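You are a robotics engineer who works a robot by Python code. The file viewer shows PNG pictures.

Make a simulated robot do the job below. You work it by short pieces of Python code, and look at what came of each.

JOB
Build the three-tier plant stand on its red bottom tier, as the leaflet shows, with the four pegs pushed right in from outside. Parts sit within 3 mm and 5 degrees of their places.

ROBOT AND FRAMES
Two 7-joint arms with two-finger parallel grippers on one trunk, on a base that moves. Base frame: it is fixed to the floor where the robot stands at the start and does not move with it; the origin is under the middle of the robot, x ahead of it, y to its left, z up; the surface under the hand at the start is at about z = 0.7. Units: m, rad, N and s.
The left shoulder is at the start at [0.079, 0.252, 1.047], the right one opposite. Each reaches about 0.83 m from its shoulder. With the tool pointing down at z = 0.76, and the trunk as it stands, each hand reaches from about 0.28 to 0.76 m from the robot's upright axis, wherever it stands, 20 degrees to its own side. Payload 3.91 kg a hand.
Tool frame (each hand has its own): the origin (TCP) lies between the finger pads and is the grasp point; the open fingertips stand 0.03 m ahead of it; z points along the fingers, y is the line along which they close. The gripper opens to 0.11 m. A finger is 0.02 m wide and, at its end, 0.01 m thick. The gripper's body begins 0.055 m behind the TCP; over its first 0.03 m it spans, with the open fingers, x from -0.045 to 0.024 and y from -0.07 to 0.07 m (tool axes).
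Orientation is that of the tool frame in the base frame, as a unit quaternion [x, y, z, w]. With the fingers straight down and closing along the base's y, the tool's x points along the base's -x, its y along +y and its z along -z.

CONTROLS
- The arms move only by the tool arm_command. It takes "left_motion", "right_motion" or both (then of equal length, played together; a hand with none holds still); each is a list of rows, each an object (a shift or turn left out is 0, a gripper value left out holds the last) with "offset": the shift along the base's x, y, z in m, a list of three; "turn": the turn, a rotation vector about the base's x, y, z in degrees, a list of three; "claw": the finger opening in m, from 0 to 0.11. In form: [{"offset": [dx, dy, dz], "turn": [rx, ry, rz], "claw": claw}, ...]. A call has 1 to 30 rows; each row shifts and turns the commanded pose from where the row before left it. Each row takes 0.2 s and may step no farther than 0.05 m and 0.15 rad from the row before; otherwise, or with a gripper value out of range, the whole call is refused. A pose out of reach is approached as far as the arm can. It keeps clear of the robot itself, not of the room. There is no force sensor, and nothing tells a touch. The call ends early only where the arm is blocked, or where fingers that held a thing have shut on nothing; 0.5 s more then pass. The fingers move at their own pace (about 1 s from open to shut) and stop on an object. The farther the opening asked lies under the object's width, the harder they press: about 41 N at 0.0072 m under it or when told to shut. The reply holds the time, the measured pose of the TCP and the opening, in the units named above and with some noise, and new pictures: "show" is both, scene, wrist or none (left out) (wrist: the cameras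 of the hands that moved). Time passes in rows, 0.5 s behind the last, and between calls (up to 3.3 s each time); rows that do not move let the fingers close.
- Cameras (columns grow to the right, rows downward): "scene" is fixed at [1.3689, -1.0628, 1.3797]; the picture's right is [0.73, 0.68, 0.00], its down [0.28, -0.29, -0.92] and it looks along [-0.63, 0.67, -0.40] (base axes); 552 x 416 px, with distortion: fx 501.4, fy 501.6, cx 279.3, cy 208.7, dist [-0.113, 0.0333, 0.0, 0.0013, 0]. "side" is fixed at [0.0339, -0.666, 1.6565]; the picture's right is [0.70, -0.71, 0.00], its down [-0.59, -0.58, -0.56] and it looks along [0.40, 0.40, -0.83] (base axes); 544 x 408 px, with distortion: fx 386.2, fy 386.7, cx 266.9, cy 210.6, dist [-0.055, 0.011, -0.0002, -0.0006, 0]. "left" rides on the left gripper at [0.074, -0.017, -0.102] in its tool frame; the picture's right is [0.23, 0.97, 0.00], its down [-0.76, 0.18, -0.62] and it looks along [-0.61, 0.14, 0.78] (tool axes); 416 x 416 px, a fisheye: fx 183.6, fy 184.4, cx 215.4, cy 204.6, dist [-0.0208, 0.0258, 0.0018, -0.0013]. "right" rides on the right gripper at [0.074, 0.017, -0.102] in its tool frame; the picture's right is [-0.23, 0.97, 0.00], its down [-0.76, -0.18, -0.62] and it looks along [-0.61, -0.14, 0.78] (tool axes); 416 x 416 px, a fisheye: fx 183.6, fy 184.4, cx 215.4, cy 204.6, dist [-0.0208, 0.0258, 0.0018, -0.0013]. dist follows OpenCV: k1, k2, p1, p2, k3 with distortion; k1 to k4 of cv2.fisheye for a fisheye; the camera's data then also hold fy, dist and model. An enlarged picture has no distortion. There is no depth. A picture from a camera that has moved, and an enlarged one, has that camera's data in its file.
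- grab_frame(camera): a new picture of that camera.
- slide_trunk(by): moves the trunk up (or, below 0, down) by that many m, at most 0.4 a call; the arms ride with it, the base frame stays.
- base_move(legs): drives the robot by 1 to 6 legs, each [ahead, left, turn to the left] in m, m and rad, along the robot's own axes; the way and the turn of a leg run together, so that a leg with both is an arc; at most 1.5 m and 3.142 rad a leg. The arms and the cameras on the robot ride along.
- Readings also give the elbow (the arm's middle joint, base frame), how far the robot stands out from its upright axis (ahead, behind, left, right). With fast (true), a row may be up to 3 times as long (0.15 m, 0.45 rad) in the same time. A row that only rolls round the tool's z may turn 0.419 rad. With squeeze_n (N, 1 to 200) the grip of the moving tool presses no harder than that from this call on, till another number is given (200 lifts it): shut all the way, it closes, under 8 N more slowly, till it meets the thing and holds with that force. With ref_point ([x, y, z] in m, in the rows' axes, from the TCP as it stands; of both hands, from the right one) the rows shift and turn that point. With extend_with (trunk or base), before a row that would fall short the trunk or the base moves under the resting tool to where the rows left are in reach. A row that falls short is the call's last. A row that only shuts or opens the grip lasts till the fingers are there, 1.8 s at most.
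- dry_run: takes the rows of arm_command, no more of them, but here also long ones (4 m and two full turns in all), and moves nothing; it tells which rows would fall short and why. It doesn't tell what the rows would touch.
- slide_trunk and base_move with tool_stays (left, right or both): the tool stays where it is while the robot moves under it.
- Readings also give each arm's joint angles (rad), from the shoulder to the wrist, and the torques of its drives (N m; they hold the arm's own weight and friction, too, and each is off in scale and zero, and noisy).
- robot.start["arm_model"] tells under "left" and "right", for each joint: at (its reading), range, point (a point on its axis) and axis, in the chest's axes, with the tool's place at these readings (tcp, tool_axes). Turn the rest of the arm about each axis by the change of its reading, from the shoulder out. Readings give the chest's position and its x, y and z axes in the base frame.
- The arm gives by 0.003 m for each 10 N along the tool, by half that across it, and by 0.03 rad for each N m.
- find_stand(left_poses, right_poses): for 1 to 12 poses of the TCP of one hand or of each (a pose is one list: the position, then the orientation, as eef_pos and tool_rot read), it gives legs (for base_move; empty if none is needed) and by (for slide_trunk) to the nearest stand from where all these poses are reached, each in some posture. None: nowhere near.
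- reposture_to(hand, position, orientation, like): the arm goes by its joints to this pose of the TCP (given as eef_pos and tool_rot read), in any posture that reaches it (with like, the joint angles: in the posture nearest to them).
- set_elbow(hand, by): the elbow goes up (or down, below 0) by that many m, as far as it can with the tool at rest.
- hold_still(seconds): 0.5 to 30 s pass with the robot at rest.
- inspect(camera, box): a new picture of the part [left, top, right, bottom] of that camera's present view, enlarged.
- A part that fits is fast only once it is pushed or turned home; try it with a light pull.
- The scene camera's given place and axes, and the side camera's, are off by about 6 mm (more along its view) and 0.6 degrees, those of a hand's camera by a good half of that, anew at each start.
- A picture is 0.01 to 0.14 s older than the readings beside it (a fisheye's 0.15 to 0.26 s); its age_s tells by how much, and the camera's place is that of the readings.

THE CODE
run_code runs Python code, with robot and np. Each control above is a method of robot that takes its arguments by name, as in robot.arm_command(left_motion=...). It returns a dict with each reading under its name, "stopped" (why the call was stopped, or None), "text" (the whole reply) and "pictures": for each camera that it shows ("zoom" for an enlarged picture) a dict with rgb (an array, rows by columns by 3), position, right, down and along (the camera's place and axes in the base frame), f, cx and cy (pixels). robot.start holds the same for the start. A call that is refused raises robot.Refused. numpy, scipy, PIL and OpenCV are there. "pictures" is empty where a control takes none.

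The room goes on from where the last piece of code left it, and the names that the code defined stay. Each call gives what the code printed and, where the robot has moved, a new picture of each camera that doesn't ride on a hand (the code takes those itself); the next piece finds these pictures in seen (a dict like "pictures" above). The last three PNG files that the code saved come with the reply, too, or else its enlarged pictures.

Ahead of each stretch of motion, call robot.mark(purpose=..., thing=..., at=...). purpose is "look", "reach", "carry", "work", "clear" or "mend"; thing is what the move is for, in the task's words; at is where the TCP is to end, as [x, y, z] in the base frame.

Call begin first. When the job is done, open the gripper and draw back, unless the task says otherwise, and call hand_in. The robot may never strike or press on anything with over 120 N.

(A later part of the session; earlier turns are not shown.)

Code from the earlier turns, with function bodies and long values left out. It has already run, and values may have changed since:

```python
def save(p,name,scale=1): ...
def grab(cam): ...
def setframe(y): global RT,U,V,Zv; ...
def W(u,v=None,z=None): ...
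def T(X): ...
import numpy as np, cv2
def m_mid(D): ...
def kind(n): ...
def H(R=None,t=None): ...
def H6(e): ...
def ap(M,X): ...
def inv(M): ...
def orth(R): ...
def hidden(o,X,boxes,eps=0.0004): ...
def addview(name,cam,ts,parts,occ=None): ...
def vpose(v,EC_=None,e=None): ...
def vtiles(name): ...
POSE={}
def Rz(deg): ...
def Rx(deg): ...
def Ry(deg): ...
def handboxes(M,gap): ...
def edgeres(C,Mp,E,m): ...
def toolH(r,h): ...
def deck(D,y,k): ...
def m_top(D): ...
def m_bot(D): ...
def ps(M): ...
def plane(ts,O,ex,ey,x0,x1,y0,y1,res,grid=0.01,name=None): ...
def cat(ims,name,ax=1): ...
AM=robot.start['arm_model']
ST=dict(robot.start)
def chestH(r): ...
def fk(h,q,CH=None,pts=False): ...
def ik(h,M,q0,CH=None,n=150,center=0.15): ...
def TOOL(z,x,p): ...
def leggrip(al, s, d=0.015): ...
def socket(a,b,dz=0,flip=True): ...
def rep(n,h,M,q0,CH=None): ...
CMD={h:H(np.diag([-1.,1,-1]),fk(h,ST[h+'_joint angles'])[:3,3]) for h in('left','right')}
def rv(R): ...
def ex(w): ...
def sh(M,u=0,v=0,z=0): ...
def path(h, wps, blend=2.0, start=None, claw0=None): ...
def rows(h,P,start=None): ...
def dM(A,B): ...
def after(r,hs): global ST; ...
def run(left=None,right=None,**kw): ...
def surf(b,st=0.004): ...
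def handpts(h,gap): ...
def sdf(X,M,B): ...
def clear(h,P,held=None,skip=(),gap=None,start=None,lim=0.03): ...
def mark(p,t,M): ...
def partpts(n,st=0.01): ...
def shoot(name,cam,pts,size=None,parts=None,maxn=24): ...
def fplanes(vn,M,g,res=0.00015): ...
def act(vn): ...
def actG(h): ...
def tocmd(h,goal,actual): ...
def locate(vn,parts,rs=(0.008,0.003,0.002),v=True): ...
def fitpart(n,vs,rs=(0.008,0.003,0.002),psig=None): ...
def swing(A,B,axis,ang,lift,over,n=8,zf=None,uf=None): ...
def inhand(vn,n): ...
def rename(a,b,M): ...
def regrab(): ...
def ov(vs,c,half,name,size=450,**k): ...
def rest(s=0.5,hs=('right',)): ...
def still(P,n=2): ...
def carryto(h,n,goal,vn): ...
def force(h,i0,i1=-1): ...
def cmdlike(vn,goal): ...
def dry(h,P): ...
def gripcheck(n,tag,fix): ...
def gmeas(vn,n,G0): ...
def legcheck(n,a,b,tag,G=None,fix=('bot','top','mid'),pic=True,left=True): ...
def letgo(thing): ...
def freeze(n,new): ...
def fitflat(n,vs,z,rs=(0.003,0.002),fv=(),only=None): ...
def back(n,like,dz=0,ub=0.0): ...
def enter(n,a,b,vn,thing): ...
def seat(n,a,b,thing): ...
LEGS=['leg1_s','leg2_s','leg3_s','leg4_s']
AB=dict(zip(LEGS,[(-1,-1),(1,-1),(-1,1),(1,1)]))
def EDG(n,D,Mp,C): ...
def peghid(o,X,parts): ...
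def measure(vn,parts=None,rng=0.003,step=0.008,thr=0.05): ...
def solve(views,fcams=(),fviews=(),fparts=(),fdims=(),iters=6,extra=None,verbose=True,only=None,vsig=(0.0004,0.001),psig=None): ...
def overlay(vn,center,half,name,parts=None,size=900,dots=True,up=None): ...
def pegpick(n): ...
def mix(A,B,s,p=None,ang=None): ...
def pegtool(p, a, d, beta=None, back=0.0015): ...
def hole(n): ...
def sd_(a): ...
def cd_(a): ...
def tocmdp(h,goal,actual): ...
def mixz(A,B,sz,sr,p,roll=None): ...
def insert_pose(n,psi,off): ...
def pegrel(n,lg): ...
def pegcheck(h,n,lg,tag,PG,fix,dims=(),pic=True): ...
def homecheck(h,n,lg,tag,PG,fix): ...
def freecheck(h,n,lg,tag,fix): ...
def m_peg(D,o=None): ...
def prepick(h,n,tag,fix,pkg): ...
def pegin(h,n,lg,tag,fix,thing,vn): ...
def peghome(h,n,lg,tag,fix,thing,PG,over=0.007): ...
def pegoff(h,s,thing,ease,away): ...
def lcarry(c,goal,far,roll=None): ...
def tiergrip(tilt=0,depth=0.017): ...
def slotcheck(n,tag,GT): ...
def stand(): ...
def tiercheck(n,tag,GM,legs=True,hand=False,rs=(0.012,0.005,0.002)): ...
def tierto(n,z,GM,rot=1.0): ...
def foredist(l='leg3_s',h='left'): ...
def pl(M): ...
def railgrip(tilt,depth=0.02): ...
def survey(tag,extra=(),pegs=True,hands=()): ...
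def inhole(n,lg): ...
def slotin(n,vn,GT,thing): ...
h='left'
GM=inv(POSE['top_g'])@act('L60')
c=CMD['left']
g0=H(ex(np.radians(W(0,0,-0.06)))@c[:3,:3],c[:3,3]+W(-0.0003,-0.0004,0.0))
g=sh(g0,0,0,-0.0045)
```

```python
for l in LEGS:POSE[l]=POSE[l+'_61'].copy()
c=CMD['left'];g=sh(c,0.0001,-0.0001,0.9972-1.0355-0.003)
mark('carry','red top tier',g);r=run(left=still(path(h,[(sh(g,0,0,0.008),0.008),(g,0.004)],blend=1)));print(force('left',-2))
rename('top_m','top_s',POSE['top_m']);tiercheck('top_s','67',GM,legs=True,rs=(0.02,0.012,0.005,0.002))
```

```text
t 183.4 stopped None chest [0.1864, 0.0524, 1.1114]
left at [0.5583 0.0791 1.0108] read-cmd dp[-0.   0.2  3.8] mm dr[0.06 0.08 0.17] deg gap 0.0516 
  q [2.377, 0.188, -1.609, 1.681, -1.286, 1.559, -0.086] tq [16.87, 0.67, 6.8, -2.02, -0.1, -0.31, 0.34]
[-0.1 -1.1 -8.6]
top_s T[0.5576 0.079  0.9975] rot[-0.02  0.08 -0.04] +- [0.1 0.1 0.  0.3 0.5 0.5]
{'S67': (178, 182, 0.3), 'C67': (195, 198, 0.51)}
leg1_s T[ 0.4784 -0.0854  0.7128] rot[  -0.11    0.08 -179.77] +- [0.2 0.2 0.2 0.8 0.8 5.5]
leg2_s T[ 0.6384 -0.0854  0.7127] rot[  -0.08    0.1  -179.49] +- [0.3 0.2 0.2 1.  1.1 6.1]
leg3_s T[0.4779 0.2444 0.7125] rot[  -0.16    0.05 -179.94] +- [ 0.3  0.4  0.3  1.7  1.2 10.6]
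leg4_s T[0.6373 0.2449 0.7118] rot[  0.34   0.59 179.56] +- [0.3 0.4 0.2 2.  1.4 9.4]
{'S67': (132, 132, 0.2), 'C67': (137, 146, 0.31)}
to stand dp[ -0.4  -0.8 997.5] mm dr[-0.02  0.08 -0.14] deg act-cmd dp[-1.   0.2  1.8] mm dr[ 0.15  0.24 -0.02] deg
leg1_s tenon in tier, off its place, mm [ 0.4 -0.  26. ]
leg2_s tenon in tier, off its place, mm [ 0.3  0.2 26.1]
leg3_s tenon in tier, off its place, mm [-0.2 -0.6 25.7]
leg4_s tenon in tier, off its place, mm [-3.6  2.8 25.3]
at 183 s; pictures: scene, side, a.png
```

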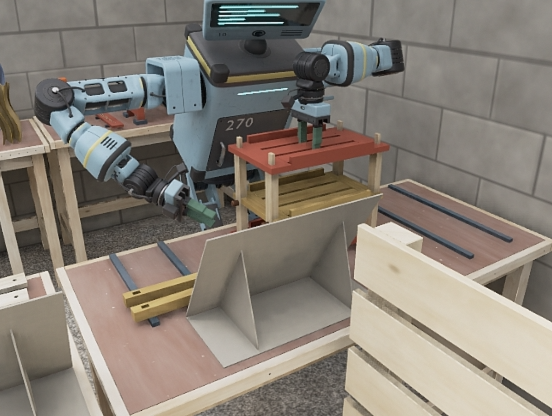

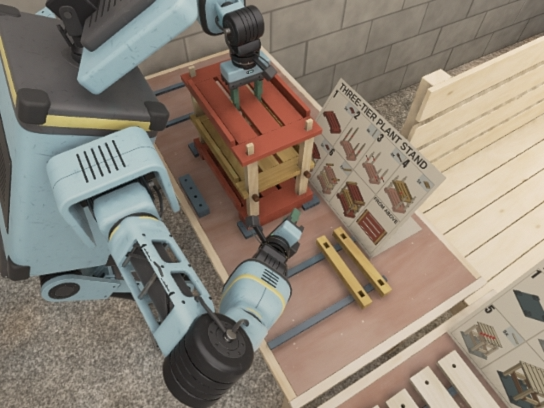

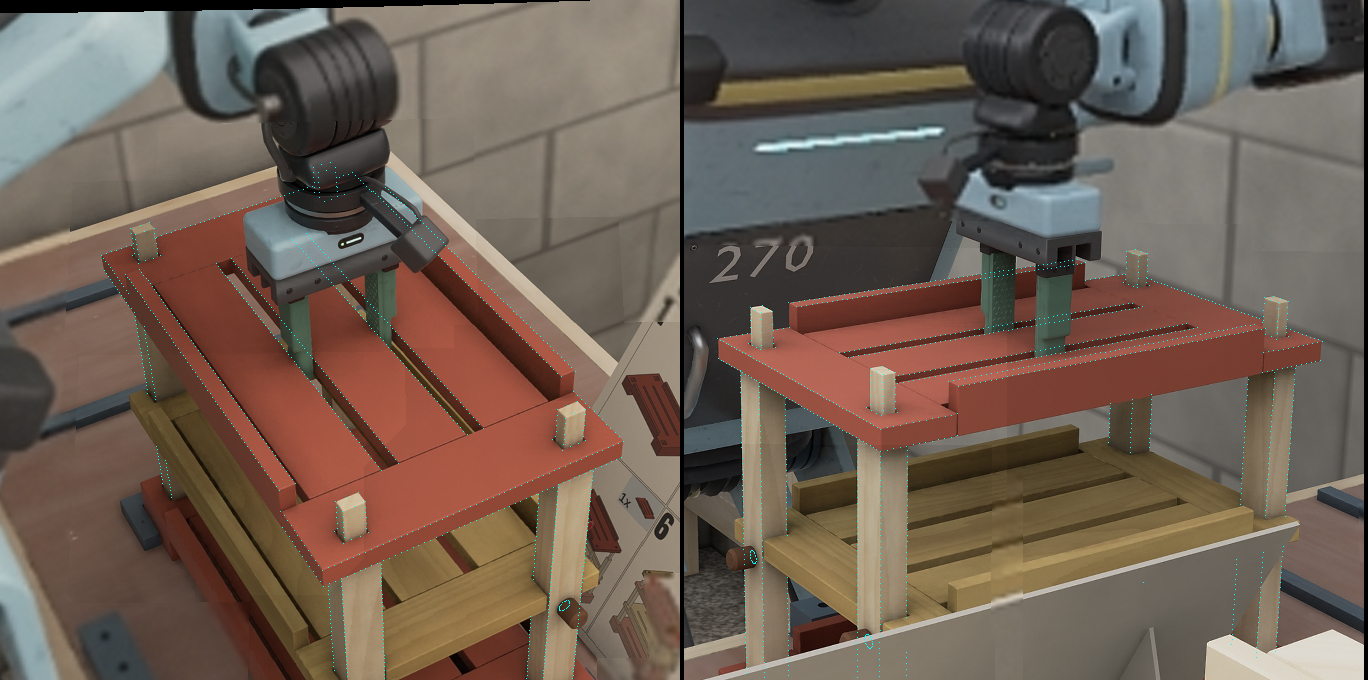

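```python
POSE['leg4_s']=POSE['leg4_s_61'].copy()
c=CMD['left'];park=TOOL([0,-sd_(35),-cd_(35)],[0,-cd_(35),sd_(35)],[0.55,0.43,1.02])
mark('clear','red top tier',park);r=run(left=[(c,0.0545)]*4)
r=run(left=path(h,[(sh(c,0,0,0.008),0.004)],blend=0));print(force('left',-2))
rename('top_s','top_w',POSE['top_s']);shoot('S68','side',['top_w']);shoot('C68','scene',['top_w']);fitpart('top_w',['S68','C68'],rs=(0.02,0.012,0.005,0.002));print(dM(POSE['top_w'],POSE['top_s']))
assert abs(POSE['top_w'][2,3]-POSE['top_s'][2,3])<0.0008
c=CMD['left']
P=path(h,[(sh(c,0,0,0.022),0.008),(sh(c,0,0.01,0.075),0.04),(mix(c,park,0.6,[0.555,0.33,1.09]),0.045),(park,0.04)],blend=2.5)
dry(h,P);clear(h,P,lim=0.06)
q=ST['left_joint angles'];mx=0
for M,_ in P:q,e,mg,J=ik(h,M,q,n=20,center=0.02);mx=max(mx,T(J[3])[1])
print('elbow max v',mx,q)
```

```text
t 184.4 stopped None chest [0.1861, 0.0536, 1.113]
left at [0.5581 0.0779 1.0067] read-cmd dp[-0.2 -1.  -0.3] mm dr[0.06 0.08 0.17] deg gap 0.0546 
  q [2.384, 0.187, -1.63, 1.682, -1.281, 1.538, -0.087] tq [18.46, 1.24, 7.67, -2.2, -0.06, -0.12, 0.37]
t 185.2 stopped None chest [0.186, 0.0536, 1.113]
left at [0.5584 0.0795 1.0146] read-cmd dp[ 0.   0.6 -0.4] mm dr[0.06 0.08 0.17] deg gap 0.0546 
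  q [2.395, 0.187, -1.621, 1.676, -1.269, 1.55, -0.091] tq [18.51, 1.5, 8.0, -3.15, 0.01, -0.03, 0.27]
[-0.1  0.4  1.3]
top_w T[0.558  0.0796 0.9975] rot[-0.    0.07 -0.03] +- [0.1 0.1 0.  0.3 0.5 0.5]
{'S68': (172, 175, 0.27), 'C68': (196, 199, 0.52)}
dp[0.3 0.6 0. ] mm dr[ 0.01 -0.    0.01] deg
16 rows: every row is in reach
clear: {'fing-top_w': (-7, 1), 'fing-leg3_s': (49, 9), 'fing-leg4_s': (51, 9)} ik 0.37 0.0
elbow max v 0.6721501386610487 [ 2.0351  1.3697 -1.2904  1.9176 -0.9889  1.4527 -0.9859]
at 185 s; pictures: scene, side, 1894_zoom.png, 1895_zoom.png, 1896_zoom.png
```

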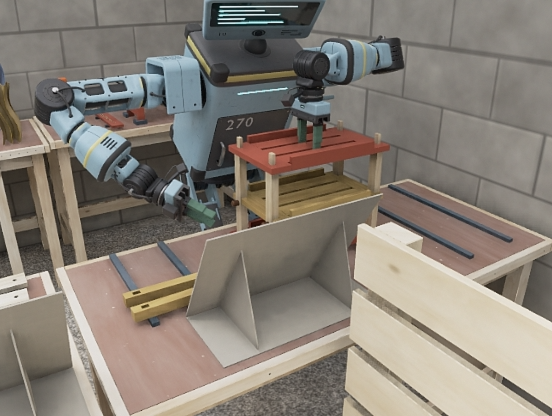

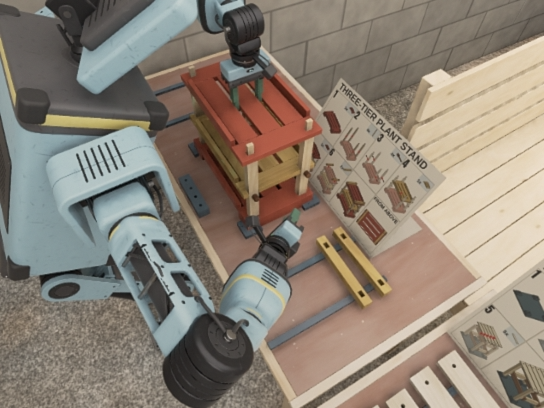

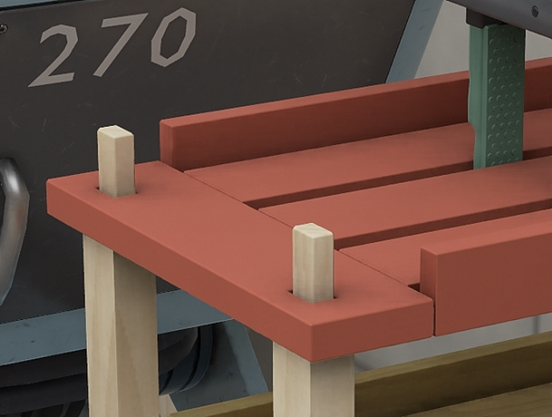

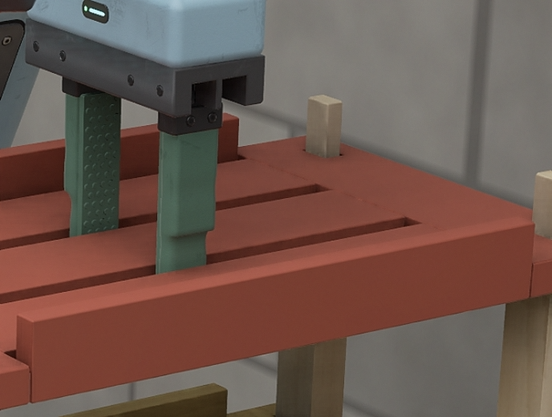

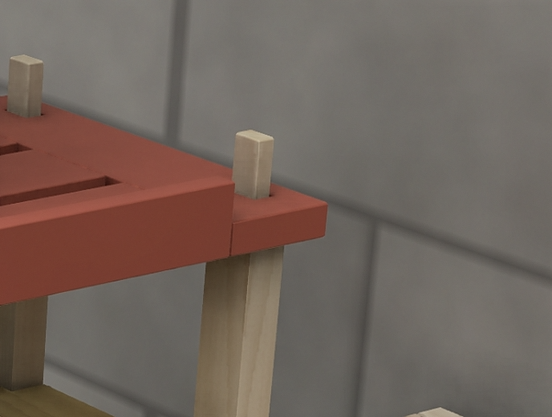

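```python
park=TOOL([0,-sd_(22),-cd_(22)],[0,-cd_(22),sd_(22)],[0.69,0.43,0.98])
P=path(h,[(sh(c,0,0,0.022),0.008),(sh(c,0.005,0.01,0.075),0.04),(mix(c,park,0.5,[0.675,0.35,1.085]),0.045),(park,0.04)],blend=2.5)
assert dry(h,P);clear(h,P,lim=0.06)
q=ST['left_joint angles'];mx=0
for M,_ in P:q,e,mg,J=ik(h,M,q,n=20,center=0.02);mx=max(mx,T(J[3])[1])
print('elbow max v',mx,q);assert mx<0.62
mark('clear','red top tier',park);r=run(left=still(P));print(T(r['left_elbow']))
rename('top_w','top_x',POSE['top_w']);rename('mid_x','mid_y',POSE['mid_x']);survey('69',['mid_y','top_x'],hands=['right','left'])
save(grab('left'),'b.png',1.5)
```

```text
17 rows: every row is in reach
clear: {'fing-top_w': (-7, 1), 'fing-leg4_s': (35, 9)} ik 0.32 0.0
elbow max v 0.6051460999107868 [ 2.1487  0.9522 -1.5054  1.3904 -1.2102  1.5227 -1.114 ]
t 189.1 stopped None chest [0.1872, 0.0533, 1.1115]
left at [0.6889 0.4305 0.978 ] read-cmd dp[-1.1  0.5 -2. ] mm dr[ 0.28  0.07 -0.05] deg gap 0.0546 
  q [2.145, 0.958, -1.499, 1.403, -1.216, 1.525, -1.11] tq [18.23, -1.39, 7.24, -0.44, 0.22, -0.29, 0.38]
[0.3987 0.6038 1.1171]
bot T[0.5578 0.0791 0.7455] rot[0.   0.   0.08] +- [0.1 0.1 0.  0.7]
{'S69': (62, 70, 0.46)}
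mid_y T[0.5579 0.0801 0.8604] rot[-0.01 -0.02  0.19] +- [0.1 0.1 0.  0.3 0.5 0.5]
top_x T[0.558  0.0797 0.9975] rot[-0.01  0.07 -0.04] +- [0.  0.1 0.  0.3 0.4 0.4]
leg1_s T[ 0.4784 -0.0854  0.7128] rot[   0.03    0.02 -179.74] +- [0.2 0.2 0.2 0.8 0.8 5.5]
leg2_s T[ 0.6382 -0.0853  0.7127] rot[   0.04   -0.   -179.53] +- [0.3 0.2 0.2 1.1 1.3 6.1]
leg3_s T[0.4779 0.2444 0.7126] rot[  -0.01   -0.02 -179.73] +- [ 0.3  0.5  0.2  2.   1.3 11.6]
leg4_s T[0.6373 0.2448 0.7124] rot[  0.02  -0.05 179.67] +- [0.5 0.8 0.2 2.9 1.8 9.1]
{'S69': (500, 508, 0.28), 'C69': (566, 575, 0.43)}
R69 [ 1.  -0.4  0.9 -1.5  0.7 -2. ] +- [0.2 0.1 0.1 0.7 0.6 0.5]
{'R69': (268, 281, 0.5)}
L69 [ 2.5 -0.1  1.2  1.2  0.1  3.7] +- [0.2 0.3 0.2 0.8 0.8 0.7]
{'L69': (217, 233, 0.49)}
peg1_s T[ 0.4785 -0.0957  0.8427] axis[-0.008   0.9981 -0.0619] +- [ 0.1  0.1  0.1 10.7  2.8 10.2]
peg0_s T[ 0.6385 -0.0958  0.8428] axis[-0.0092  0.9972 -0.0738] +- [ 0.1  0.1  0.1  9.9  2.5 11.7]
peg2_s T[0.4774 0.2549 0.8423] axis[ 0.0384 -0.9987 -0.0329] +- [ 0.3  0.2  0.3 15.3  3.5 14.3]
peg3_s T[0.6375 0.2548 0.8417] axis[ 0.0118 -0.9999 -0.0038] +- [ 0.2  0.2  0.4 18.1  4.7 11.5]
{'S69': (44, 46, 0.31), 'C69': (29, 30, 0.26), 'R69': (38, 39, 0.38), 'L69': (42, 44, 0.32)}
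leg1_s foot [  0.4   0.6 -32.7] top [  0.3   0.8 278.1] peg gap 0.4
leg2_s foot [  0.2   0.4 -32.9] top [  0.2   0.7 277.9] peg gap 0.6
leg3_s foot [  0.3   0.4 -32.9] top [  0.4   0.4 277.9] peg gap 0.4
leg4_s foot [ -0.3   0.6 -33.1] top [ -0.    0.7 277.7] peg gap -0.1
mid_y dp[  0.1   1.  114.9] mm dr[-0.01 -0.02  0.11] deg
top_x dp[  0.2   0.5 251.9] mm dr[-0.01  0.07 -0.12] deg
at 189 s; pictures: scene, side, a.png, b.png
```

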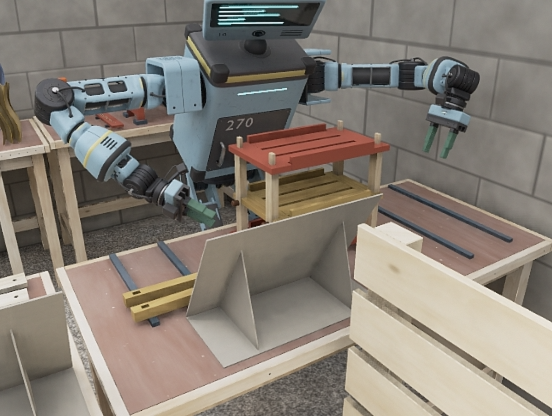

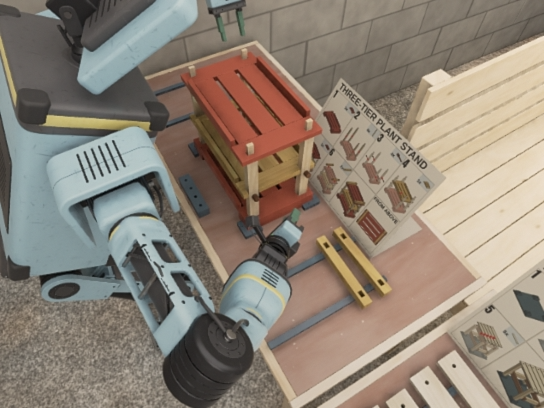

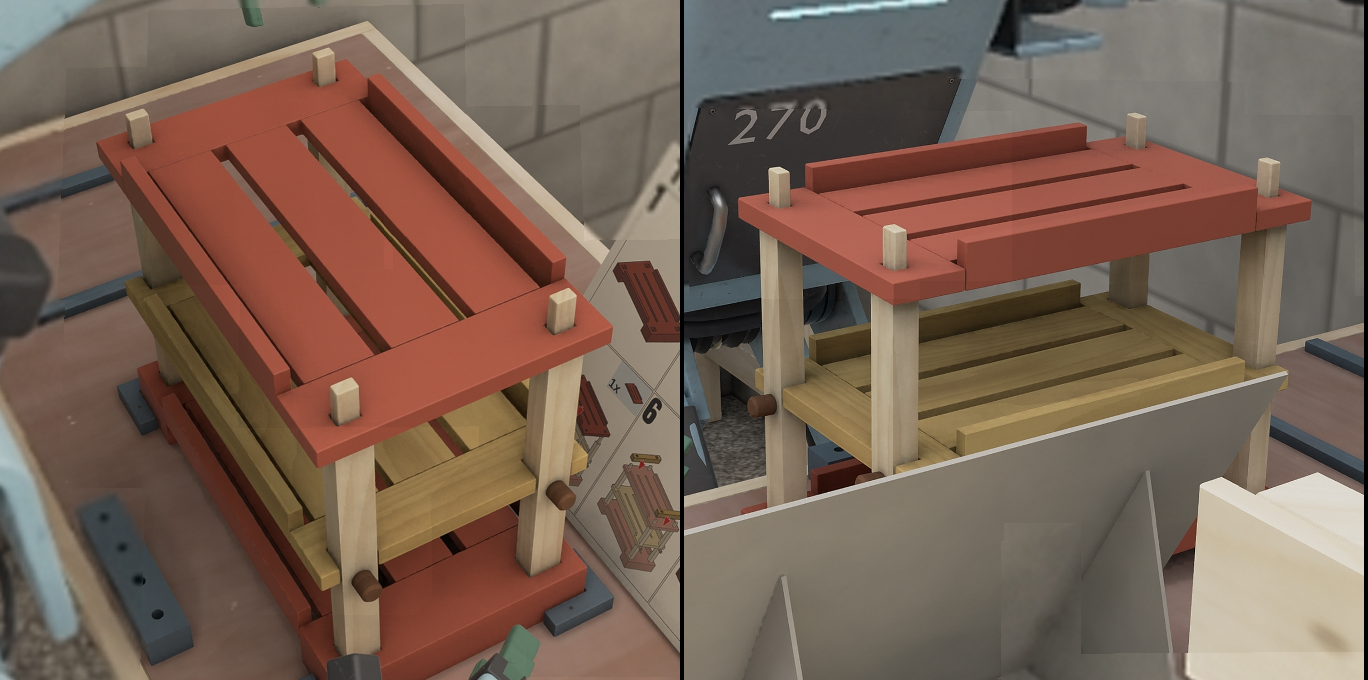

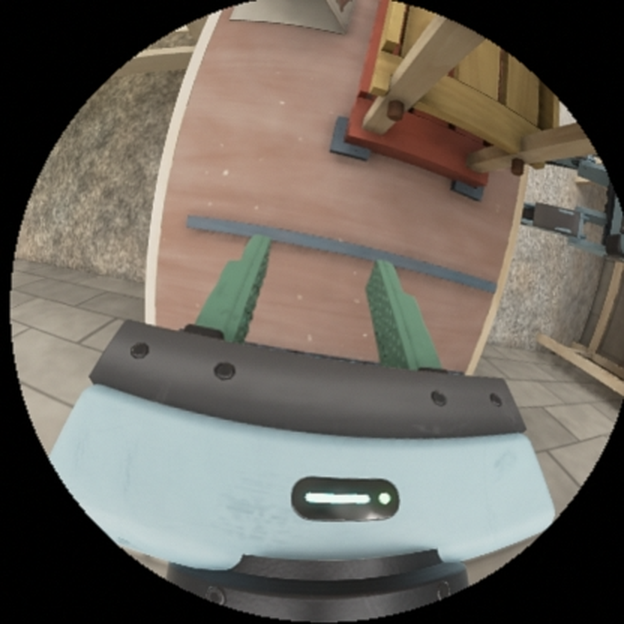

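```python
h='right';c=CMD[h]
shoot('S70','side',['rail1','rail2']);shoot('C70','scene',['rail1','rail2']);o1=POSE['rail1'].copy();fitpart(['rail1','rail2'],['S70','C70'],rs=(0.004,0.002));print(dM(POSE['rail1'],o1))
GR=H(np.diag([1.,-1,-1]),[0,0,-0.019+0.028])
print('act-cmd',dM(act('R69'),c))
pk=tocmd(h,POSE['rail1']@GR,act('R69'))
P=path(h,[(mix(c,pk,0.97,T(pk[:3,3])+[0,0.003,0.055]),0.04,0.044),(pk,0.015)])
dry(h,P);clear(h,P,lim=0.04)
def railseat(s,dz=0):
    l=[n for n in LEGS if AB[n][1]==s];a,b=[ap(POSE[n],[0,0,0.305]) for n in l];m=(a+b)/2;d=T(b-a)
    return H(RT@Rz(180+np.degrees(np.arctan2(d[1],d[0]))),[m[0],m[1],POSE['top_x'][2,3]+0.026+dz])
def railpath(pk,goal,s,start=None):
    w=[(sh(pk,0,0,0.035),0.025),(mix(pk,goal,0.55,[0.59,-0.31,1.0]),0.045)]
    if s>0:w+=[(mix(pk,goal,0.8,[0.575,-0.22,1.095]),0.045),(sh(goal,0,-0.012,0.028),0.045)]
    else:w+=[(mix(pk,goal,0.8,[0.575,-0.22,1.095]),0.045),(sh(goal,0,-0.008,0.025),0.04)]
    return path('right',w+[(goal,0.012)],blend=2.5,start=start,claw0=0)
goal=railseat(1,0.034)@GR;P2=railpath(pk,goal,1,pk)
dry(h,P[1::2]+P2[1::2]+[(sh(goal,0,0,-0.035),0)]);clear(h,P+P2,lim=0.04,gap=0.044)
```

```text
rail1 T[ 0.6024 -0.3501  0.7377] rot[ 0.    0.   88.96] +- [0.1 0.1 0.1 0.9]
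rail2 T[ 0.6624 -0.3502  0.7378] rot[ 0.    0.   90.95] +- [0.1 0.1 0.1 1. ]
{'S70': (159, 160, 0.2), 'C70': (99, 101, 0.25)}
dp[ 0.1  0.1 -0.1] mm dr[ 0.    0.   -0.03] deg
act-cmd dp[-0.1 -0.2  0.9] mm dr[-0.07  0.06 -0.01] deg
14 rows: every row is in reach
clear: {'fing-rail1': (9, 11), 'fing-rail2': (12, 13), 'fing-table': (16, 13)} ik 0.23 0.0
21 rows: right hand would fall short: row 16, 17, 18, 19, 20, 21 (row 16: joint 2 at its end (1 is at the shoulder); short by 0.081 m and 0.07 rad; another posture of the arm reaches the last pose; with extend_with the robot looks for a place from which the rows are in reach)
clear: {'fing-rail1': (9, 11), 'fing-rail2': (12, 13), 'fing-table': (16, 13), 'fing-top_x': (39, 39)} ik 0.0 0.3294
at 189 s; pictures: scene, side, 1943_zoom.png, 1945_zoom.png, 1946_zoom.png
```

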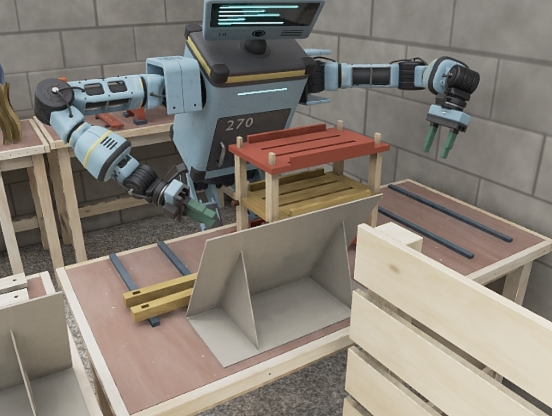

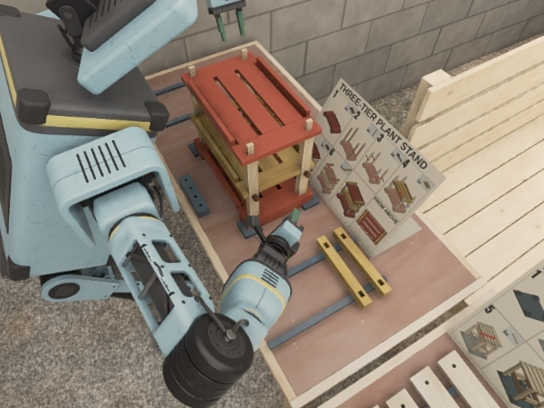

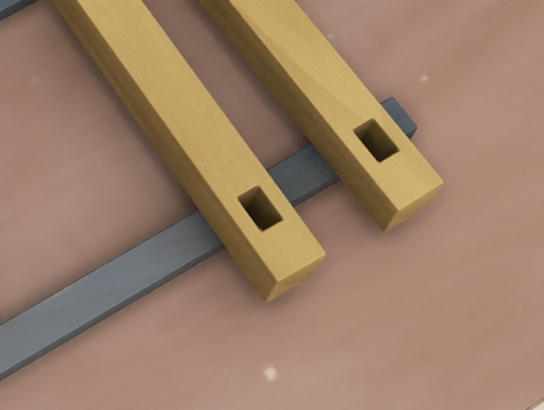

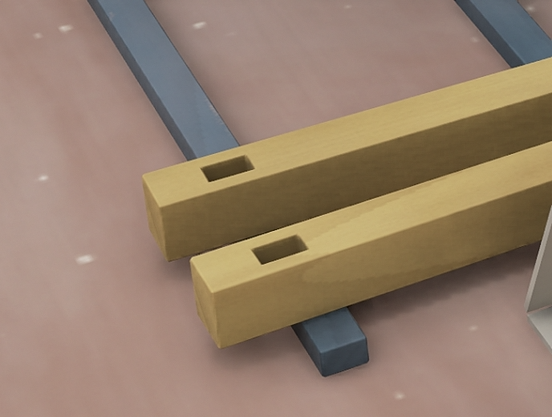

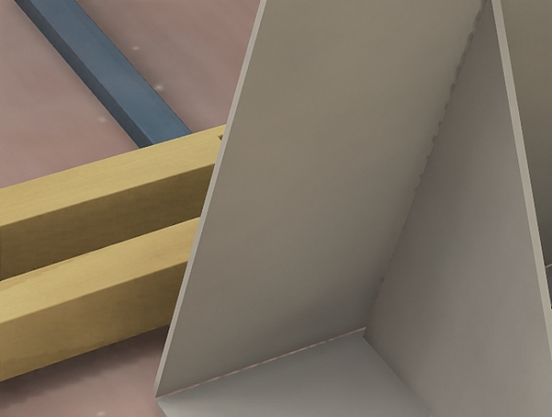

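```python
print(ps(pk), len(P))
for M,c in P: print(ps(M),c)
```

```text
T[ 0.6025 -0.3499  0.7458] rot[179.92  -0.05  88.95] 14
T[ 0.517  -0.2161  0.8461] rot[116.63 -26.05 117.65] 0.028477657329612254
T[ 0.5249 -0.2282  0.8419] rot[123.15 -25.22 113.84] 0.029910629318449018
T[ 0.5356 -0.2446  0.8363] rot[131.77 -23.48 108.94] 0.0318552979133106
T[ 0.5463 -0.261   0.8306] rot[140.08 -21.1  104.44] 0.03380059556440882
T[ 0.557  -0.2774  0.8249] rot[148.04 -18.16 100.42] 0.035745893215507044
T[ 0.5678 -0.2938  0.8192] rot[155.64 -14.73  96.93] 0.03769119086660526
T[ 0.5785 -0.3102  0.8135] rot[162.9  -10.9   93.97] 0.039636488517703475
T[ 0.5892 -0.3266  0.8079] rot[169.87  -6.74  91.56] 0.041581786168801704
T[ 0.5983 -0.3406  0.8009] rot[175.71  -2.94  89.91] 0.04324016303363973
T[ 0.6023 -0.3473  0.7895] rot[178.48  -1.06  89.26] 0.04396739855618043
T[ 0.6025 -0.3483  0.775 ] rot[179.03  -0.67  89.14] 0.044
T[ 0.6025 -0.3491  0.7603] rot[179.48  -0.36  89.04] 0.044
T[ 0.6025 -0.3497  0.7494] rot[179.81  -0.13  88.97] 0.044
T[ 0.6025 -0.3499  0.7458] rot[179.92  -0.05  88.95] 0.04399999999999999
at 189 s; pictures: none, as the robot has not moved
```

```python
ims=[grab(c)['rgb'] for c in ('scene','side','right','left')]
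from PIL import Image
Hh=max(i.shape[0] for i in ims)
pad=lambda i:np.pad(i,((0,Hh-i.shape[0]),(0,552-i.shape[1]),(0,0)))
Image.fromarray(np.vstack([np.hstack([pad(ims[0]),pad(ims[1])]),np.hstack([pad(ims[2]),pad(ims[3])])])).save('a.png')
print({k:v for k,v in ST.items() if k not in('pictures','text')})
print(AM['right']['range'])
for n in LEGS+['top_x','rail1','rail2']:print(n,ps(POSE[n]))
```

```text
{'stopped': None, 'time_s': 189.1, 'left_eef_pos': [0.7773, 0.2362, 0.978], 'left_tool_rot': [-0.597, 0.78, -0.114, -0.15], 'left_finger_gap': 0.0546, 'left_joint angles': [2.145, 0.958, -1.499, 1.403, -1.216, 1.525, -1.11], 'left_joint torques': [18.23, -1.39, 7.24, -0.44, 0.22, -0.29, 0.38], 'left_elbow': [0.5422, 0.4791, 1.1171], 'right_eef_pos': [0.4413, -0.3389, 0.8476], 'right_tool_rot': [0.602, 0.569, 0.533, 0.175], 'right_finger_gap': 0.0285, 'right_joint angles': [0.534, 1.674, -0.81, 2.288, 1.517, 0.291, 1.682], 'right_joint torques': [8.03, 16.82, 7.73, 1.9, 0.02, 0.71, 0.07], 'right_elbow': [0.0661, -0.5224, 1.1167], "left joints allow a turn about the tool's z of": [1.92, -4.189], 'trunk travel left (down, up)': [-0.367, 0.147], 'robot x, y, heading': [0.1368, 0.0659, -0.264], 'stands out': [0.63, 0.302, 0.573, 0.655], 'chest position': [0.1872, 0.0533, 1.1115], 'chest axes': [[0.8385, -0.2296, -0.4941], [0.2641, 0.9645, 0.0], [0.4766, -0.1305, 0.8694]]}
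[[-1.15192, 2.96706], [-0.40143, 2.56563], [-2.56563, 2.56563], [0.03491, 2.51327], [-2.86234, 2.86234], [-2.00713, 2.00713], [-3.00197, 3.00197]]
leg1_s T[ 0.4784 -0.0854  0.7128] rot[   0.03    0.02 -179.74]
leg2_s T[ 0.6382 -0.0853  0.7127] rot[   0.04   -0.   -179.53]
leg3_s T[0.4779 0.2444 0.7126] rot[  -0.01   -0.02 -179.73]
leg4_s T[0.6373 0.2448 0.7124] rot[  0.02  -0.05 179.67]
top_x T[0.558  0.0797 0.9975] rot[-0.01  0.07 -0.04]
rail1 T[ 0.6024 -0.3501  0.7377] rot[ 0.    0.   88.96]
rail2 T[ 0.6624 -0.3502  0.7378] rot[ 0.    0.   90.95]
at 189 s; pictures: a.png
```

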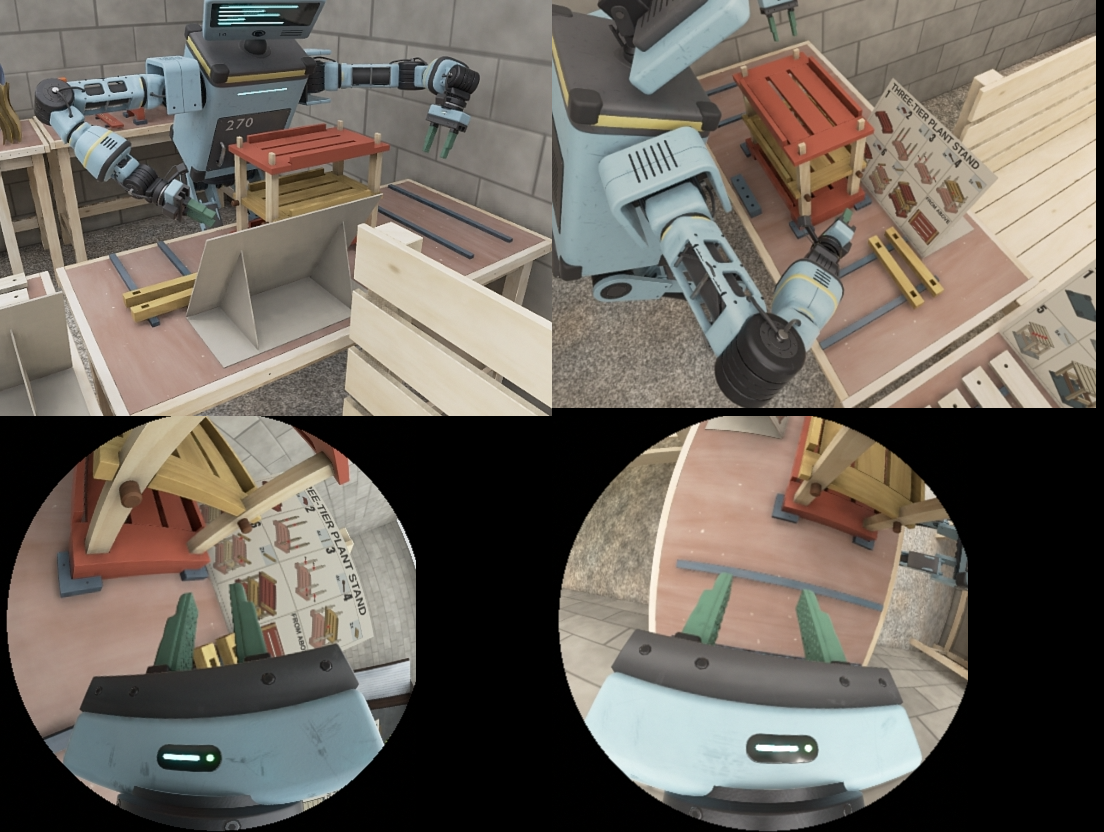

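```python
h='right'
def GRt(t,flip=False,z=0.009):
    # grip in rail frame; tool z tilted toward -x_t by t deg
    R=np.diag([1.,-1,-1])@ex([0,-np.radians(t),0])
    tip=np.array([0,0,-0.021+0.01*np.sin(np.radians(abs(t)))*1.0])
    G=H(R,tip-0.03*R[:,2])
    return H(Rz(180),[0,0,0])@G if flip else G
print(ps(H(RT,[0,0,0])@GRt(0)),ps(H(RT,[0,0,0])@GRt(30)))
def sparse(ws): return [(w,0.044) for w in ws]
for s in(-1,1):
  for t in (0,15,25,35,45):
    G=GRt(t);pk_=POSE['rail1']@G;goal=railseat(s,0.036)@G;seat=railseat(s,-0.003)@G
    ws=[sh(pk_,0,0,0.05),pk_,sh(pk_,0,0,0.035),mix(pk_,goal,0.55,[0.59,-0.31,1.0]),mix(pk_,goal,0.8,[0.575,-0.22,1.095]),sh(goal,0,0,0.028),goal,seat]
    print('s',s,'t',t,'toolz',np.round(T(goal[:3,2]),2));dry(h,sparse(ws))
    q=ST[h+'_joint angles']
    for w in ws[:-2]:q=ik(h,w,q)[0]
    q=rep(' goal',h,goal,q);q=rep(' seat',h,seat,q)
```

```text
T[0.    0.    0.009] rot[180.   0.   0.] T[ 0.015 -0.     0.01 ] rot[180.  30.   0.]
s -1 t 0 toolz [ 0.  0. -1.]
8 rows: every row is in reach
 goal err 0.0000 margin 0.14 [-0.36  2.43  1.2   1.94  2.08 -1.5   1.11] elb [ 0.4  -0.35  1.27] wr [ 0.56 -0.09  1.26]
 seat err 0.0000 margin 0.15 [-0.42  2.42  1.17  1.99  2.01 -1.43  1.14] elb [ 0.41 -0.35  1.25] wr [ 0.56 -0.09  1.22]
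s -1 t 15 toolz [ 0.26  0.   -0.97]
8 rows: right hand would fall short: row 1, 2, 3, 4, 5 (row 1: joint 2, 5 at its end (1 is at the shoulder); short by 0.063 m and 0.541 rad; another posture of the arm reaches the last pose; with extend_with the robot looks for a place from which the rows are in reach)
 goal err 0.0000 margin 0.20 [-0.27  2.37  1.17  2.15  1.88 -1.36  1.26] elb [ 0.37 -0.36  1.28] wr [ 0.5  -0.09  1.25]
 seat err 0.0000 margin 0.20 [-0.33  2.36  1.14  2.2   1.78 -1.3   1.32] elb [ 0.38 -0.37  1.26] wr [ 0.5  -0.09  1.21]
s -1 t 25 toolz [ 0.42  0.   -0.91]
8 rows: right hand would fall short: row 1, 2, 3, 4, 5, 6, 7, 8 (row 1: joint 2, 5 at its end (1 is at the shoulder); short by 0.074 m and 0.698 rad; another posture of the arm reaches the last pose; with extend_with the robot looks for a place from which the rows are in reach)
 goal err 0.0000 margin 0.23 [-0.22  2.34  1.15  2.28  1.7  -1.3   1.4 ] elb [ 0.36 -0.37  1.28] wr [ 0.47 -0.09  1.24]
 seat err 0.0000 margin 0.18 [-0.29  2.34  1.11  2.34  1.58 -1.26  1.48] elb [ 0.37 -0.37  1.26] wr [ 0.47 -0.09  1.2 ]
s -1 t 35 toolz [ 0.57  0.   -0.82]
8 rows: right hand would fall short: row 1, 2, 3, 4, 5, 6, 7, 8 (row 1: joint 2, 5 at its end (1 is at the shoulder); short by 0.084 m and 0.873 rad; another posture of the arm reaches the last pose; with extend_with the robot looks for a place from which the rows are in reach)
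 goal err 0.0000 margin 0.10 [-0.19  2.32  1.13  2.41  1.5  -1.27  1.56] elb [ 0.35 -0.38  1.28] wr [ 0.43 -0.09  1.22]
 seat err 0.0000 margin 0.05 [-0.28  2.32  1.09  2.46  1.35 -1.26  1.65] elb [ 0.37 -0.38  1.26] wr [ 0.43 -0.09  1.19]
s -1 t 45 toolz [ 0.71  0.   -0.71]
8 rows: right hand would fall short: row 1, 2, 3, 4, 5, 6, 7, 8 (row 1: joint 2, 5 at its end (1 is at the shoulder); short by 0.09 m and 1.03 rad; the last pose is in reach with the trunk moved by -0.1 m; with extend_with the robot looks for a place from which the rows are in reach)
 goal err 0.0099 margin 0.00 [-0.19  2.31  1.11  2.51  1.26 -1.3   1.73] elb [ 0.35 -0.38  1.28] wr [ 0.41 -0.09  1.2 ]
 seat err 0.0311 margin 0.00 [-0.31  2.32  1.08  2.51  1.1  -1.32  1.82] elb [ 0.37 -0.38  1.26] wr [ 0.42 -0.09  1.17]
s 1 t 0 toolz [ 0.  0. -1.]
8 rows: right hand would fall short: row 6, 7, 8 (row 6: joint 2 at its end (1 is at the shoulder); short by 0.278 m and 0.192 rad; another posture of the arm reaches the last pose; with extend_with the robot looks for a place from which the rows are in reach)
 goal err 0.3294 margin 0.00 [-0.6   2.57  1.51  1.61  2.02 -1.47  1.62] elb [ 0.45 -0.31  1.23] wr [ 0.62 -0.06  1.29]
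 seat err 0.3298 margin 0.00 [-0.68  2.57  1.5   1.66  1.94 -1.44  1.66] elb [ 0.46 -0.31  1.21] wr [ 0.63 -0.05  1.25]
s 1 t 15 toolz [ 0.26  0.   -0.97]
8 rows: right hand would fall short: row 1, 2, 3, 4, 5, 6, 7, 8 (row 1: joint 2, 5 at its end (1 is at the shoulder); short by 0.063 m and 0.541 rad; another posture of the arm reaches the last pose; with extend_with the robot looks for a place from which the rows are in reach)
 goal err 0.3270 margin 0.00 [-0.54  2.57  1.5   1.78  1.8  -1.43  1.8 ] elb [ 0.44 -0.31  1.25] wr [ 0.57 -0.03  1.3 ]
 seat err 0.3308 margin 0.00 [-0.63  2.57  1.49  1.82  1.7  -1.44  1.87] elb [ 0.45 -0.31  1.22] wr [ 0.58 -0.03  1.25]
s 1 t 25 toolz [ 0.42  0.   -0.91]
8 rows: right hand would fall short: row 1, 2, 3, 4, 5, 6, 7, 8 (row 1: joint 2, 5 at its end (1 is at the shoulder); short by 0.074 m and 0.698 rad; another posture of the arm reaches the last pose; with extend_with the robot looks for a place from which the rows are in reach)
 goal err 0.3323 margin 0.00 [-0.51  2.57  1.5   1.89  1.64 -1.45  1.95] elb [ 0.44 -0.31  1.25] wr [ 0.54 -0.02  1.29]
 seat err 0.3395 margin 0.00 [-0.61  2.57  1.49  1.94  1.54 -1.48  2.02] elb [ 0.45 -0.31  1.23] wr [ 0.55 -0.02  1.24]
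s 1 t 35 toolz [ 0.57  0.   -0.82]
8 rows: right hand would fall short: row 1, 2, 3, 4, 5, 6, 7, 8 (row 1: joint 2, 5 at its end (1 is at the shoulder); short by 0.084 m and 0.873 rad; another posture of the arm reaches the last pose; with extend_with the robot looks for a place from which the rows are in reach)
 goal err 0.3451 margin 0.00 [-0.5   2.57  1.5   2.    1.48 -1.52  2.11] elb [ 0.43 -0.31  1.26] wr [ 0.51 -0.01  1.28]
 seat err 0.3570 margin 0.00 [-0.62  2.57  1.49  2.04  1.38 -1.58  2.18] elb [ 0.45 -0.31  1.23] wr [ 0.52 -0.01  1.23]
s 1 t 45 toolz [ 0.71  0.   -0.71]
8 rows: right hand would fall short: row 1, 2, 3, 4, 5, 6, 7, 8 (row 1: joint 2, 5 at its end (1 is at the shoulder); short by 0.09 m and 1.03 rad; another posture of the arm reaches the last pose; with extend_with the robot looks for a place from which the rows are in reach)
 goal err 0.3677 margin 0.00 [-0.51  2.57  1.49  2.1   1.33 -1.65  2.27] elb [ 0.44 -0.31  1.25] wr [ 0.49 -0.    1.26]
 seat err 0.3858 margin 0.00 [-0.65  2.57  1.47  2.15  1.24 -1.74  2.34] elb [ 0.45 -0.31  1.22] wr [ 0.49 -0.    1.2 ]
at 189 s; pictures: scene, side
```

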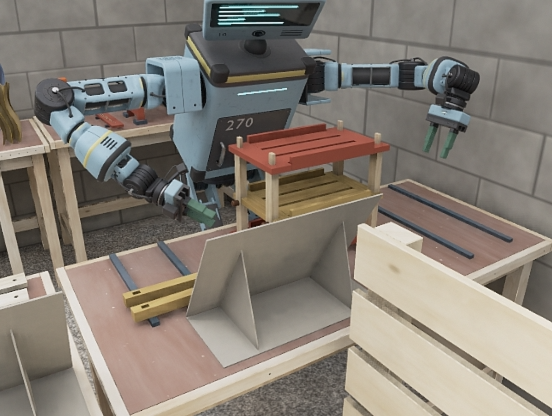

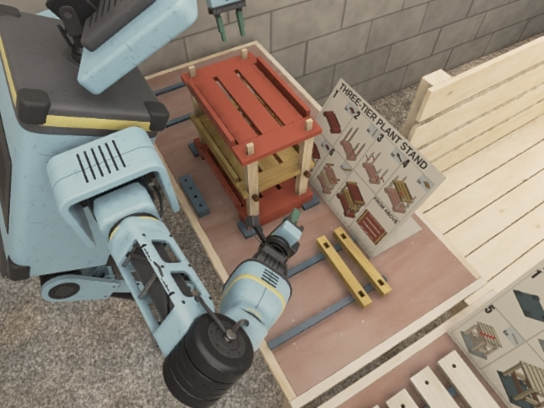

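```python
G=GRt(0);pk=POSE['rail1']@G if False else pk
q=ST[h+'_joint angles']
for M,c in P:
    q,e,mg,J=ik(h,M,q,n=25,center=0.0);print(np.round(q,2),np.round(T(J[3]),3))
print('good branch')
for q0 in([1.0,1.0,-0.8,1.5,1.2,-0.5,1.5],[1.5,1.0,-1.2,1.5,1.5,-0.7,1.5],[2.0,1.0,-1.5,1.5,1.5,-1,1.0]):
    q=rep('pick',h,pk,q0)
    for s in(-1,1):
        goal=railseat(s,0.036)@G;Pc=railpath(pk,goal,s,start=pk);qq=q.copy();mm=9
        for M,c in Pc:
            qq,e,mg,J=ik(h,M,qq,n=25);mm=min(mm,mg)
        print('  s',s,len(Pc),np.round(qq,2),'err %.4f'%e,'min margin %.2f'%mm,'elb',np.round(T(J[3]),2),'wr',np.round(T(J[5]),2))
```

```text
[ 0.54  1.68 -0.8   2.28  1.57  0.25  1.65] [ 0.203 -0.485  1.117]
[ 0.53  1.69 -0.73  2.27  1.85  0.12  1.44] [ 0.204 -0.485  1.123]
[ 0.13  1.83 -0.33  2.24  2.25  0.1   1.2 ] [ 0.237 -0.476  1.161]
[-0.02  2.   -0.21  2.19  2.38  0.08  1.23] [ 0.276 -0.458  1.2  ]
[-0.11  2.15 -0.16  2.12  2.46  0.03  1.29] [ 0.31  -0.434  1.228]
[-0.17  2.28 -0.13  2.04  2.53 -0.06  1.36] [ 0.341 -0.408  1.247]
[-0.24  2.39 -0.11  1.95  2.58 -0.17  1.41] [ 0.37  -0.382  1.256]
[-0.31  2.49 -0.1   1.84  2.62 -0.3   1.46] [ 0.396 -0.357  1.257]
[-0.38  2.56 -0.09  1.73  2.65 -0.41  1.49] [ 0.418 -0.338  1.25 ]
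[-0.44  2.57 -0.06  1.67  2.6  -0.47  1.55] [ 0.428 -0.336  1.237]
[-0.49  2.57 -0.04  1.64  2.58 -0.47  1.57] [ 0.434 -0.335  1.225]
[-0.54  2.57 -0.02  1.61  2.57 -0.46  1.58] [ 0.44  -0.335  1.213]
[-0.57  2.57 -0.01  1.59  2.57 -0.45  1.59] [ 0.444 -0.334  1.204]
[-0.58  2.57 -0.01  1.59  2.56 -0.45  1.59] [ 0.445 -0.334  1.201]
good branch
pick err 0.0000 margin 0.67 [ 1.45  1.15 -1.22  1.59  1.31 -1.34  2.01] elb [ 0.32 -0.44  1.01] wr [ 0.6  -0.35  0.94]
  s -1 19 [ 2.44  0.75 -1.51  1.94  1.92 -1.75  1.22] err 0.0000 min margin 0.14 elb [ 0.43 -0.36  1.19] wr [ 0.56 -0.09  1.26]
  s 1 26 [ 2.43 -0.22 -1.49  1.17  1.88 -1.7   1.41] err 0.0000 min margin 0.14 elb [ 0.48 -0.05  1.21] wr [0.56 0.24 1.26]
pick err 0.0000 margin 0.67 [ 1.45  1.15 -1.22  1.59  1.32 -1.34  2.01] elb [ 0.32 -0.44  1.01] wr [ 0.6  -0.35  0.94]
  s -1 19 [ 2.44  0.75 -1.51  1.94  1.92 -1.75  1.22] err 0.0000 min margin 0.14 elb [ 0.43 -0.36  1.19] wr [ 0.56 -0.09  1.26]
  s 1 26 [ 2.43 -0.22 -1.49  1.17  1.88 -1.7   1.41] err 0.0000 min margin 0.14 elb [ 0.48 -0.05  1.21] wr [0.56 0.24 1.26]
pick err 0.0000 margin 0.67 [ 1.45  1.15 -1.22  1.59  1.32 -1.34  2.01] elb [ 0.32 -0.44  1.01] wr [ 0.6  -0.35  0.94]
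  s -1 19 [ 2.44  0.75 -1.51  1.94  1.92 -1.75  1.22] err 0.0000 min margin 0.14 elb [ 0.43 -0.36  1.19] wr [ 0.56 -0.09  1.26]
  s 1 26 [ 2.43 -0.22 -1.49  1.17  1.88 -1.7   1.41] err 0.0000 min margin 0.14 elb [ 0.48 -0.05  1.21] wr [0.56 0.24 1.26]
at 189 s; pictures: none, as the robot has not moved
```

```python
pre=sh(pk,0,0,0.055)
q0=np.array(ST[h+'_joint angles']);q1=rep('pre',h,pre,[1.45,1.15,-1.22,1.59,1.31,-1.34,2.01])
PJ=[(fk(h,q0+(q1-q0)*s),0.028) for s in np.linspace(0,1,16)]
for M,c in PJ:print(ps(M))
clear(h,PJ,lim=0.06)
# variations of the end posture
for dq in(-0.25,0.25):
    qv=ik(h,pre,q1+np.array([0,dq,-dq,0,dq,0,0]),center=0)[0];print(np.round(qv,2))
    clear(h,[(fk(h,q0+(qv-q0)*s),0.028) for s in np.linspace(0,1,16)],lim=0.05)
print(pl(pre))
```

```text
pre err 0.0000 margin 0.59 [ 1.62  1.21 -1.3   1.66  1.39 -1.41  2.03] elb [ 0.32 -0.45  1.04] wr [ 0.6  -0.35  0.99]
T[ 0.514  -0.2118  0.8478] rot[114.4  -26.31 119.06]
T[ 0.5215 -0.2203  0.8337] rot[118.94 -25.74 117.22]
T[ 0.5289 -0.229   0.8205] rot[123.54 -25.12 115.26]
T[ 0.536  -0.2379  0.8081] rot[128.19 -24.43 113.21]
T[ 0.5429 -0.2468  0.7968] rot[132.87 -23.62 111.08]
T[ 0.5496 -0.2558  0.7869] rot[137.55 -22.66 108.9 ]
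T[ 0.556  -0.2649  0.7785] rot[142.23 -21.52 106.7 ]
T[ 0.5623 -0.274   0.7717] rot[146.87 -20.18 104.5 ]
T[ 0.5683 -0.2832  0.7668] rot[151.45 -18.6  102.33]
T[ 0.574  -0.2925  0.7641] rot[155.95 -16.77 100.21]
T[ 0.5796 -0.3018  0.7635] rot[160.33 -14.67  98.15]
T[ 0.5848 -0.3113  0.7655] rot[164.59 -12.3   96.17]
T[ 0.5898 -0.3209  0.77  ] rot[168.69  -9.64  94.26]
T[ 0.5945 -0.3306  0.7774] rot[172.62  -6.72  92.43]
T[ 0.5987 -0.3403  0.7876] rot[176.37  -3.52  90.66]
T[ 0.6025 -0.3499  0.8008] rot[179.92  -0.05  88.95]
clear: {'fing-rail1': (1, 10), 'fing-table': (26, 9), 'fing-rail2': (30, 13)} ik 0.23 0.0
[ 1.45  1.18 -1.08  1.66  1.33 -1.49  2.02]
clear: {'fing-rail1': (5, 10), 'fing-rail2': (28, 12), 'fing-table': (29, 9)} ik 0.23 0.0
[ 1.74  1.21 -1.46  1.66  1.43 -1.37  2.04]
clear: {'fing-rail1': (-3, 10), 'fing-table': (23, 9), 'fing-rail2': (30, 13)} ik 0.23 0.0
[0.4905157019183058, -0.49479077677271244, 0.8008187087676182, 0.7994173387090341, 0.6007755439387396, 0.0007780308914123194, 0.00024299055355171394]
at 189 s; pictures: none, as the robot has not moved
```

```python
mark('reach','yellow rail',pk)
r=robot.set_elbow(hand='right',by=-0.13);after(r,['right']);print(T(r['right_elbow']))
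dry(h,P);clear(h,P)
q=ST[h+'_joint angles']
for M,c in P:
    q,e,mg,J=ik(h,M,q,n=25,center=0.0);print(np.round(q,2),np.round(T(J[3]),3))
for s in(-1,1):
    goal=railseat(s,0.036)@G;seat=railseat(s,-0.003)@G
    ws=[P[4][0],P[8][0],pk,sh(pk,0,0,0.035),mix(pk,goal,0.55,[0.59,-0.31,1.0]),mix(pk,goal,0.8,[0.575,-0.22,1.095]),sh(goal,0,0,0.028),goal,seat]
    dry(h,sparse(ws))
```

```text
t 192.2 stopped None chest [0.1873, 0.0533, 1.111]
right at [ 0.5144 -0.2121  0.8475] read-cmd dp[0. 0. 0.] mm dr[0. 0. 0.] deg gap 0.0285 
  q [1.347, 1.644, -1.58, 2.288, 1.463, 0.211, 1.709] tq [7.12, 11.8, 7.96, 2.26, 0.07, 0.71, 0.12]
[ 0.1879 -0.4884  1.0964]
14 rows: every row is in reach
clear: {'fing-rail1': (9, 11), 'fing-rail2': (12, 13), 'fing-table': (16, 13)} ik 0.23 0.0
[ 1.36  1.65 -1.57  2.29  1.53  0.16  1.66] [ 0.185 -0.486  1.098]
[ 1.06  1.66 -1.22  2.27  2.14  0.06  1.12] [ 0.191 -0.486  1.107]
[ 0.19  1.8  -0.37  2.24  2.56  0.07  0.87] [ 0.23  -0.479  1.152]
[-0.01  1.97 -0.21  2.19  2.68  0.07  0.91] [ 0.27  -0.461  1.194]
[-0.1   2.14 -0.16  2.12  2.77  0.02  0.98] [ 0.308 -0.435  1.227]
[-0.18  2.3  -0.14  2.05  2.84 -0.05  1.05] [ 0.344 -0.404  1.25 ]
[-0.24  2.43 -0.14  1.95  2.86 -0.15  1.15] [ 0.377 -0.372  1.261]
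[-0.32  2.55 -0.14  1.84  2.86 -0.27  1.25] [ 0.405 -0.343  1.263]
[-0.38  2.57 -0.11  1.73  2.72 -0.4   1.44] [ 0.419 -0.337  1.25 ]
[-0.44  2.57 -0.06  1.67  2.62 -0.47  1.54] [ 0.427 -0.336  1.236]
[-0.49  2.57 -0.04  1.64  2.59 -0.47  1.57] [ 0.434 -0.335  1.225]
[-0.54  2.57 -0.02  1.61  2.57 -0.46  1.58] [ 0.44  -0.335  1.213]
[-0.57  2.57 -0.01  1.59  2.57 -0.45  1.59] [ 0.444 -0.334  1.204]
[-0.58  2.57 -0.01  1.59  2.56 -0.45  1.59] [ 0.445 -0.334  1.201]
9 rows: every row is in reach
9 rows: right hand would fall short: row 7, 8, 9 (row 7: joint 2 at its end (1 is at the shoulder); short by 0.278 m and 0.192 rad; another posture of the arm reaches the last pose; with extend_with the robot looks for a place from which the rows are in reach)
at 192 s; pictures: scene, side
```

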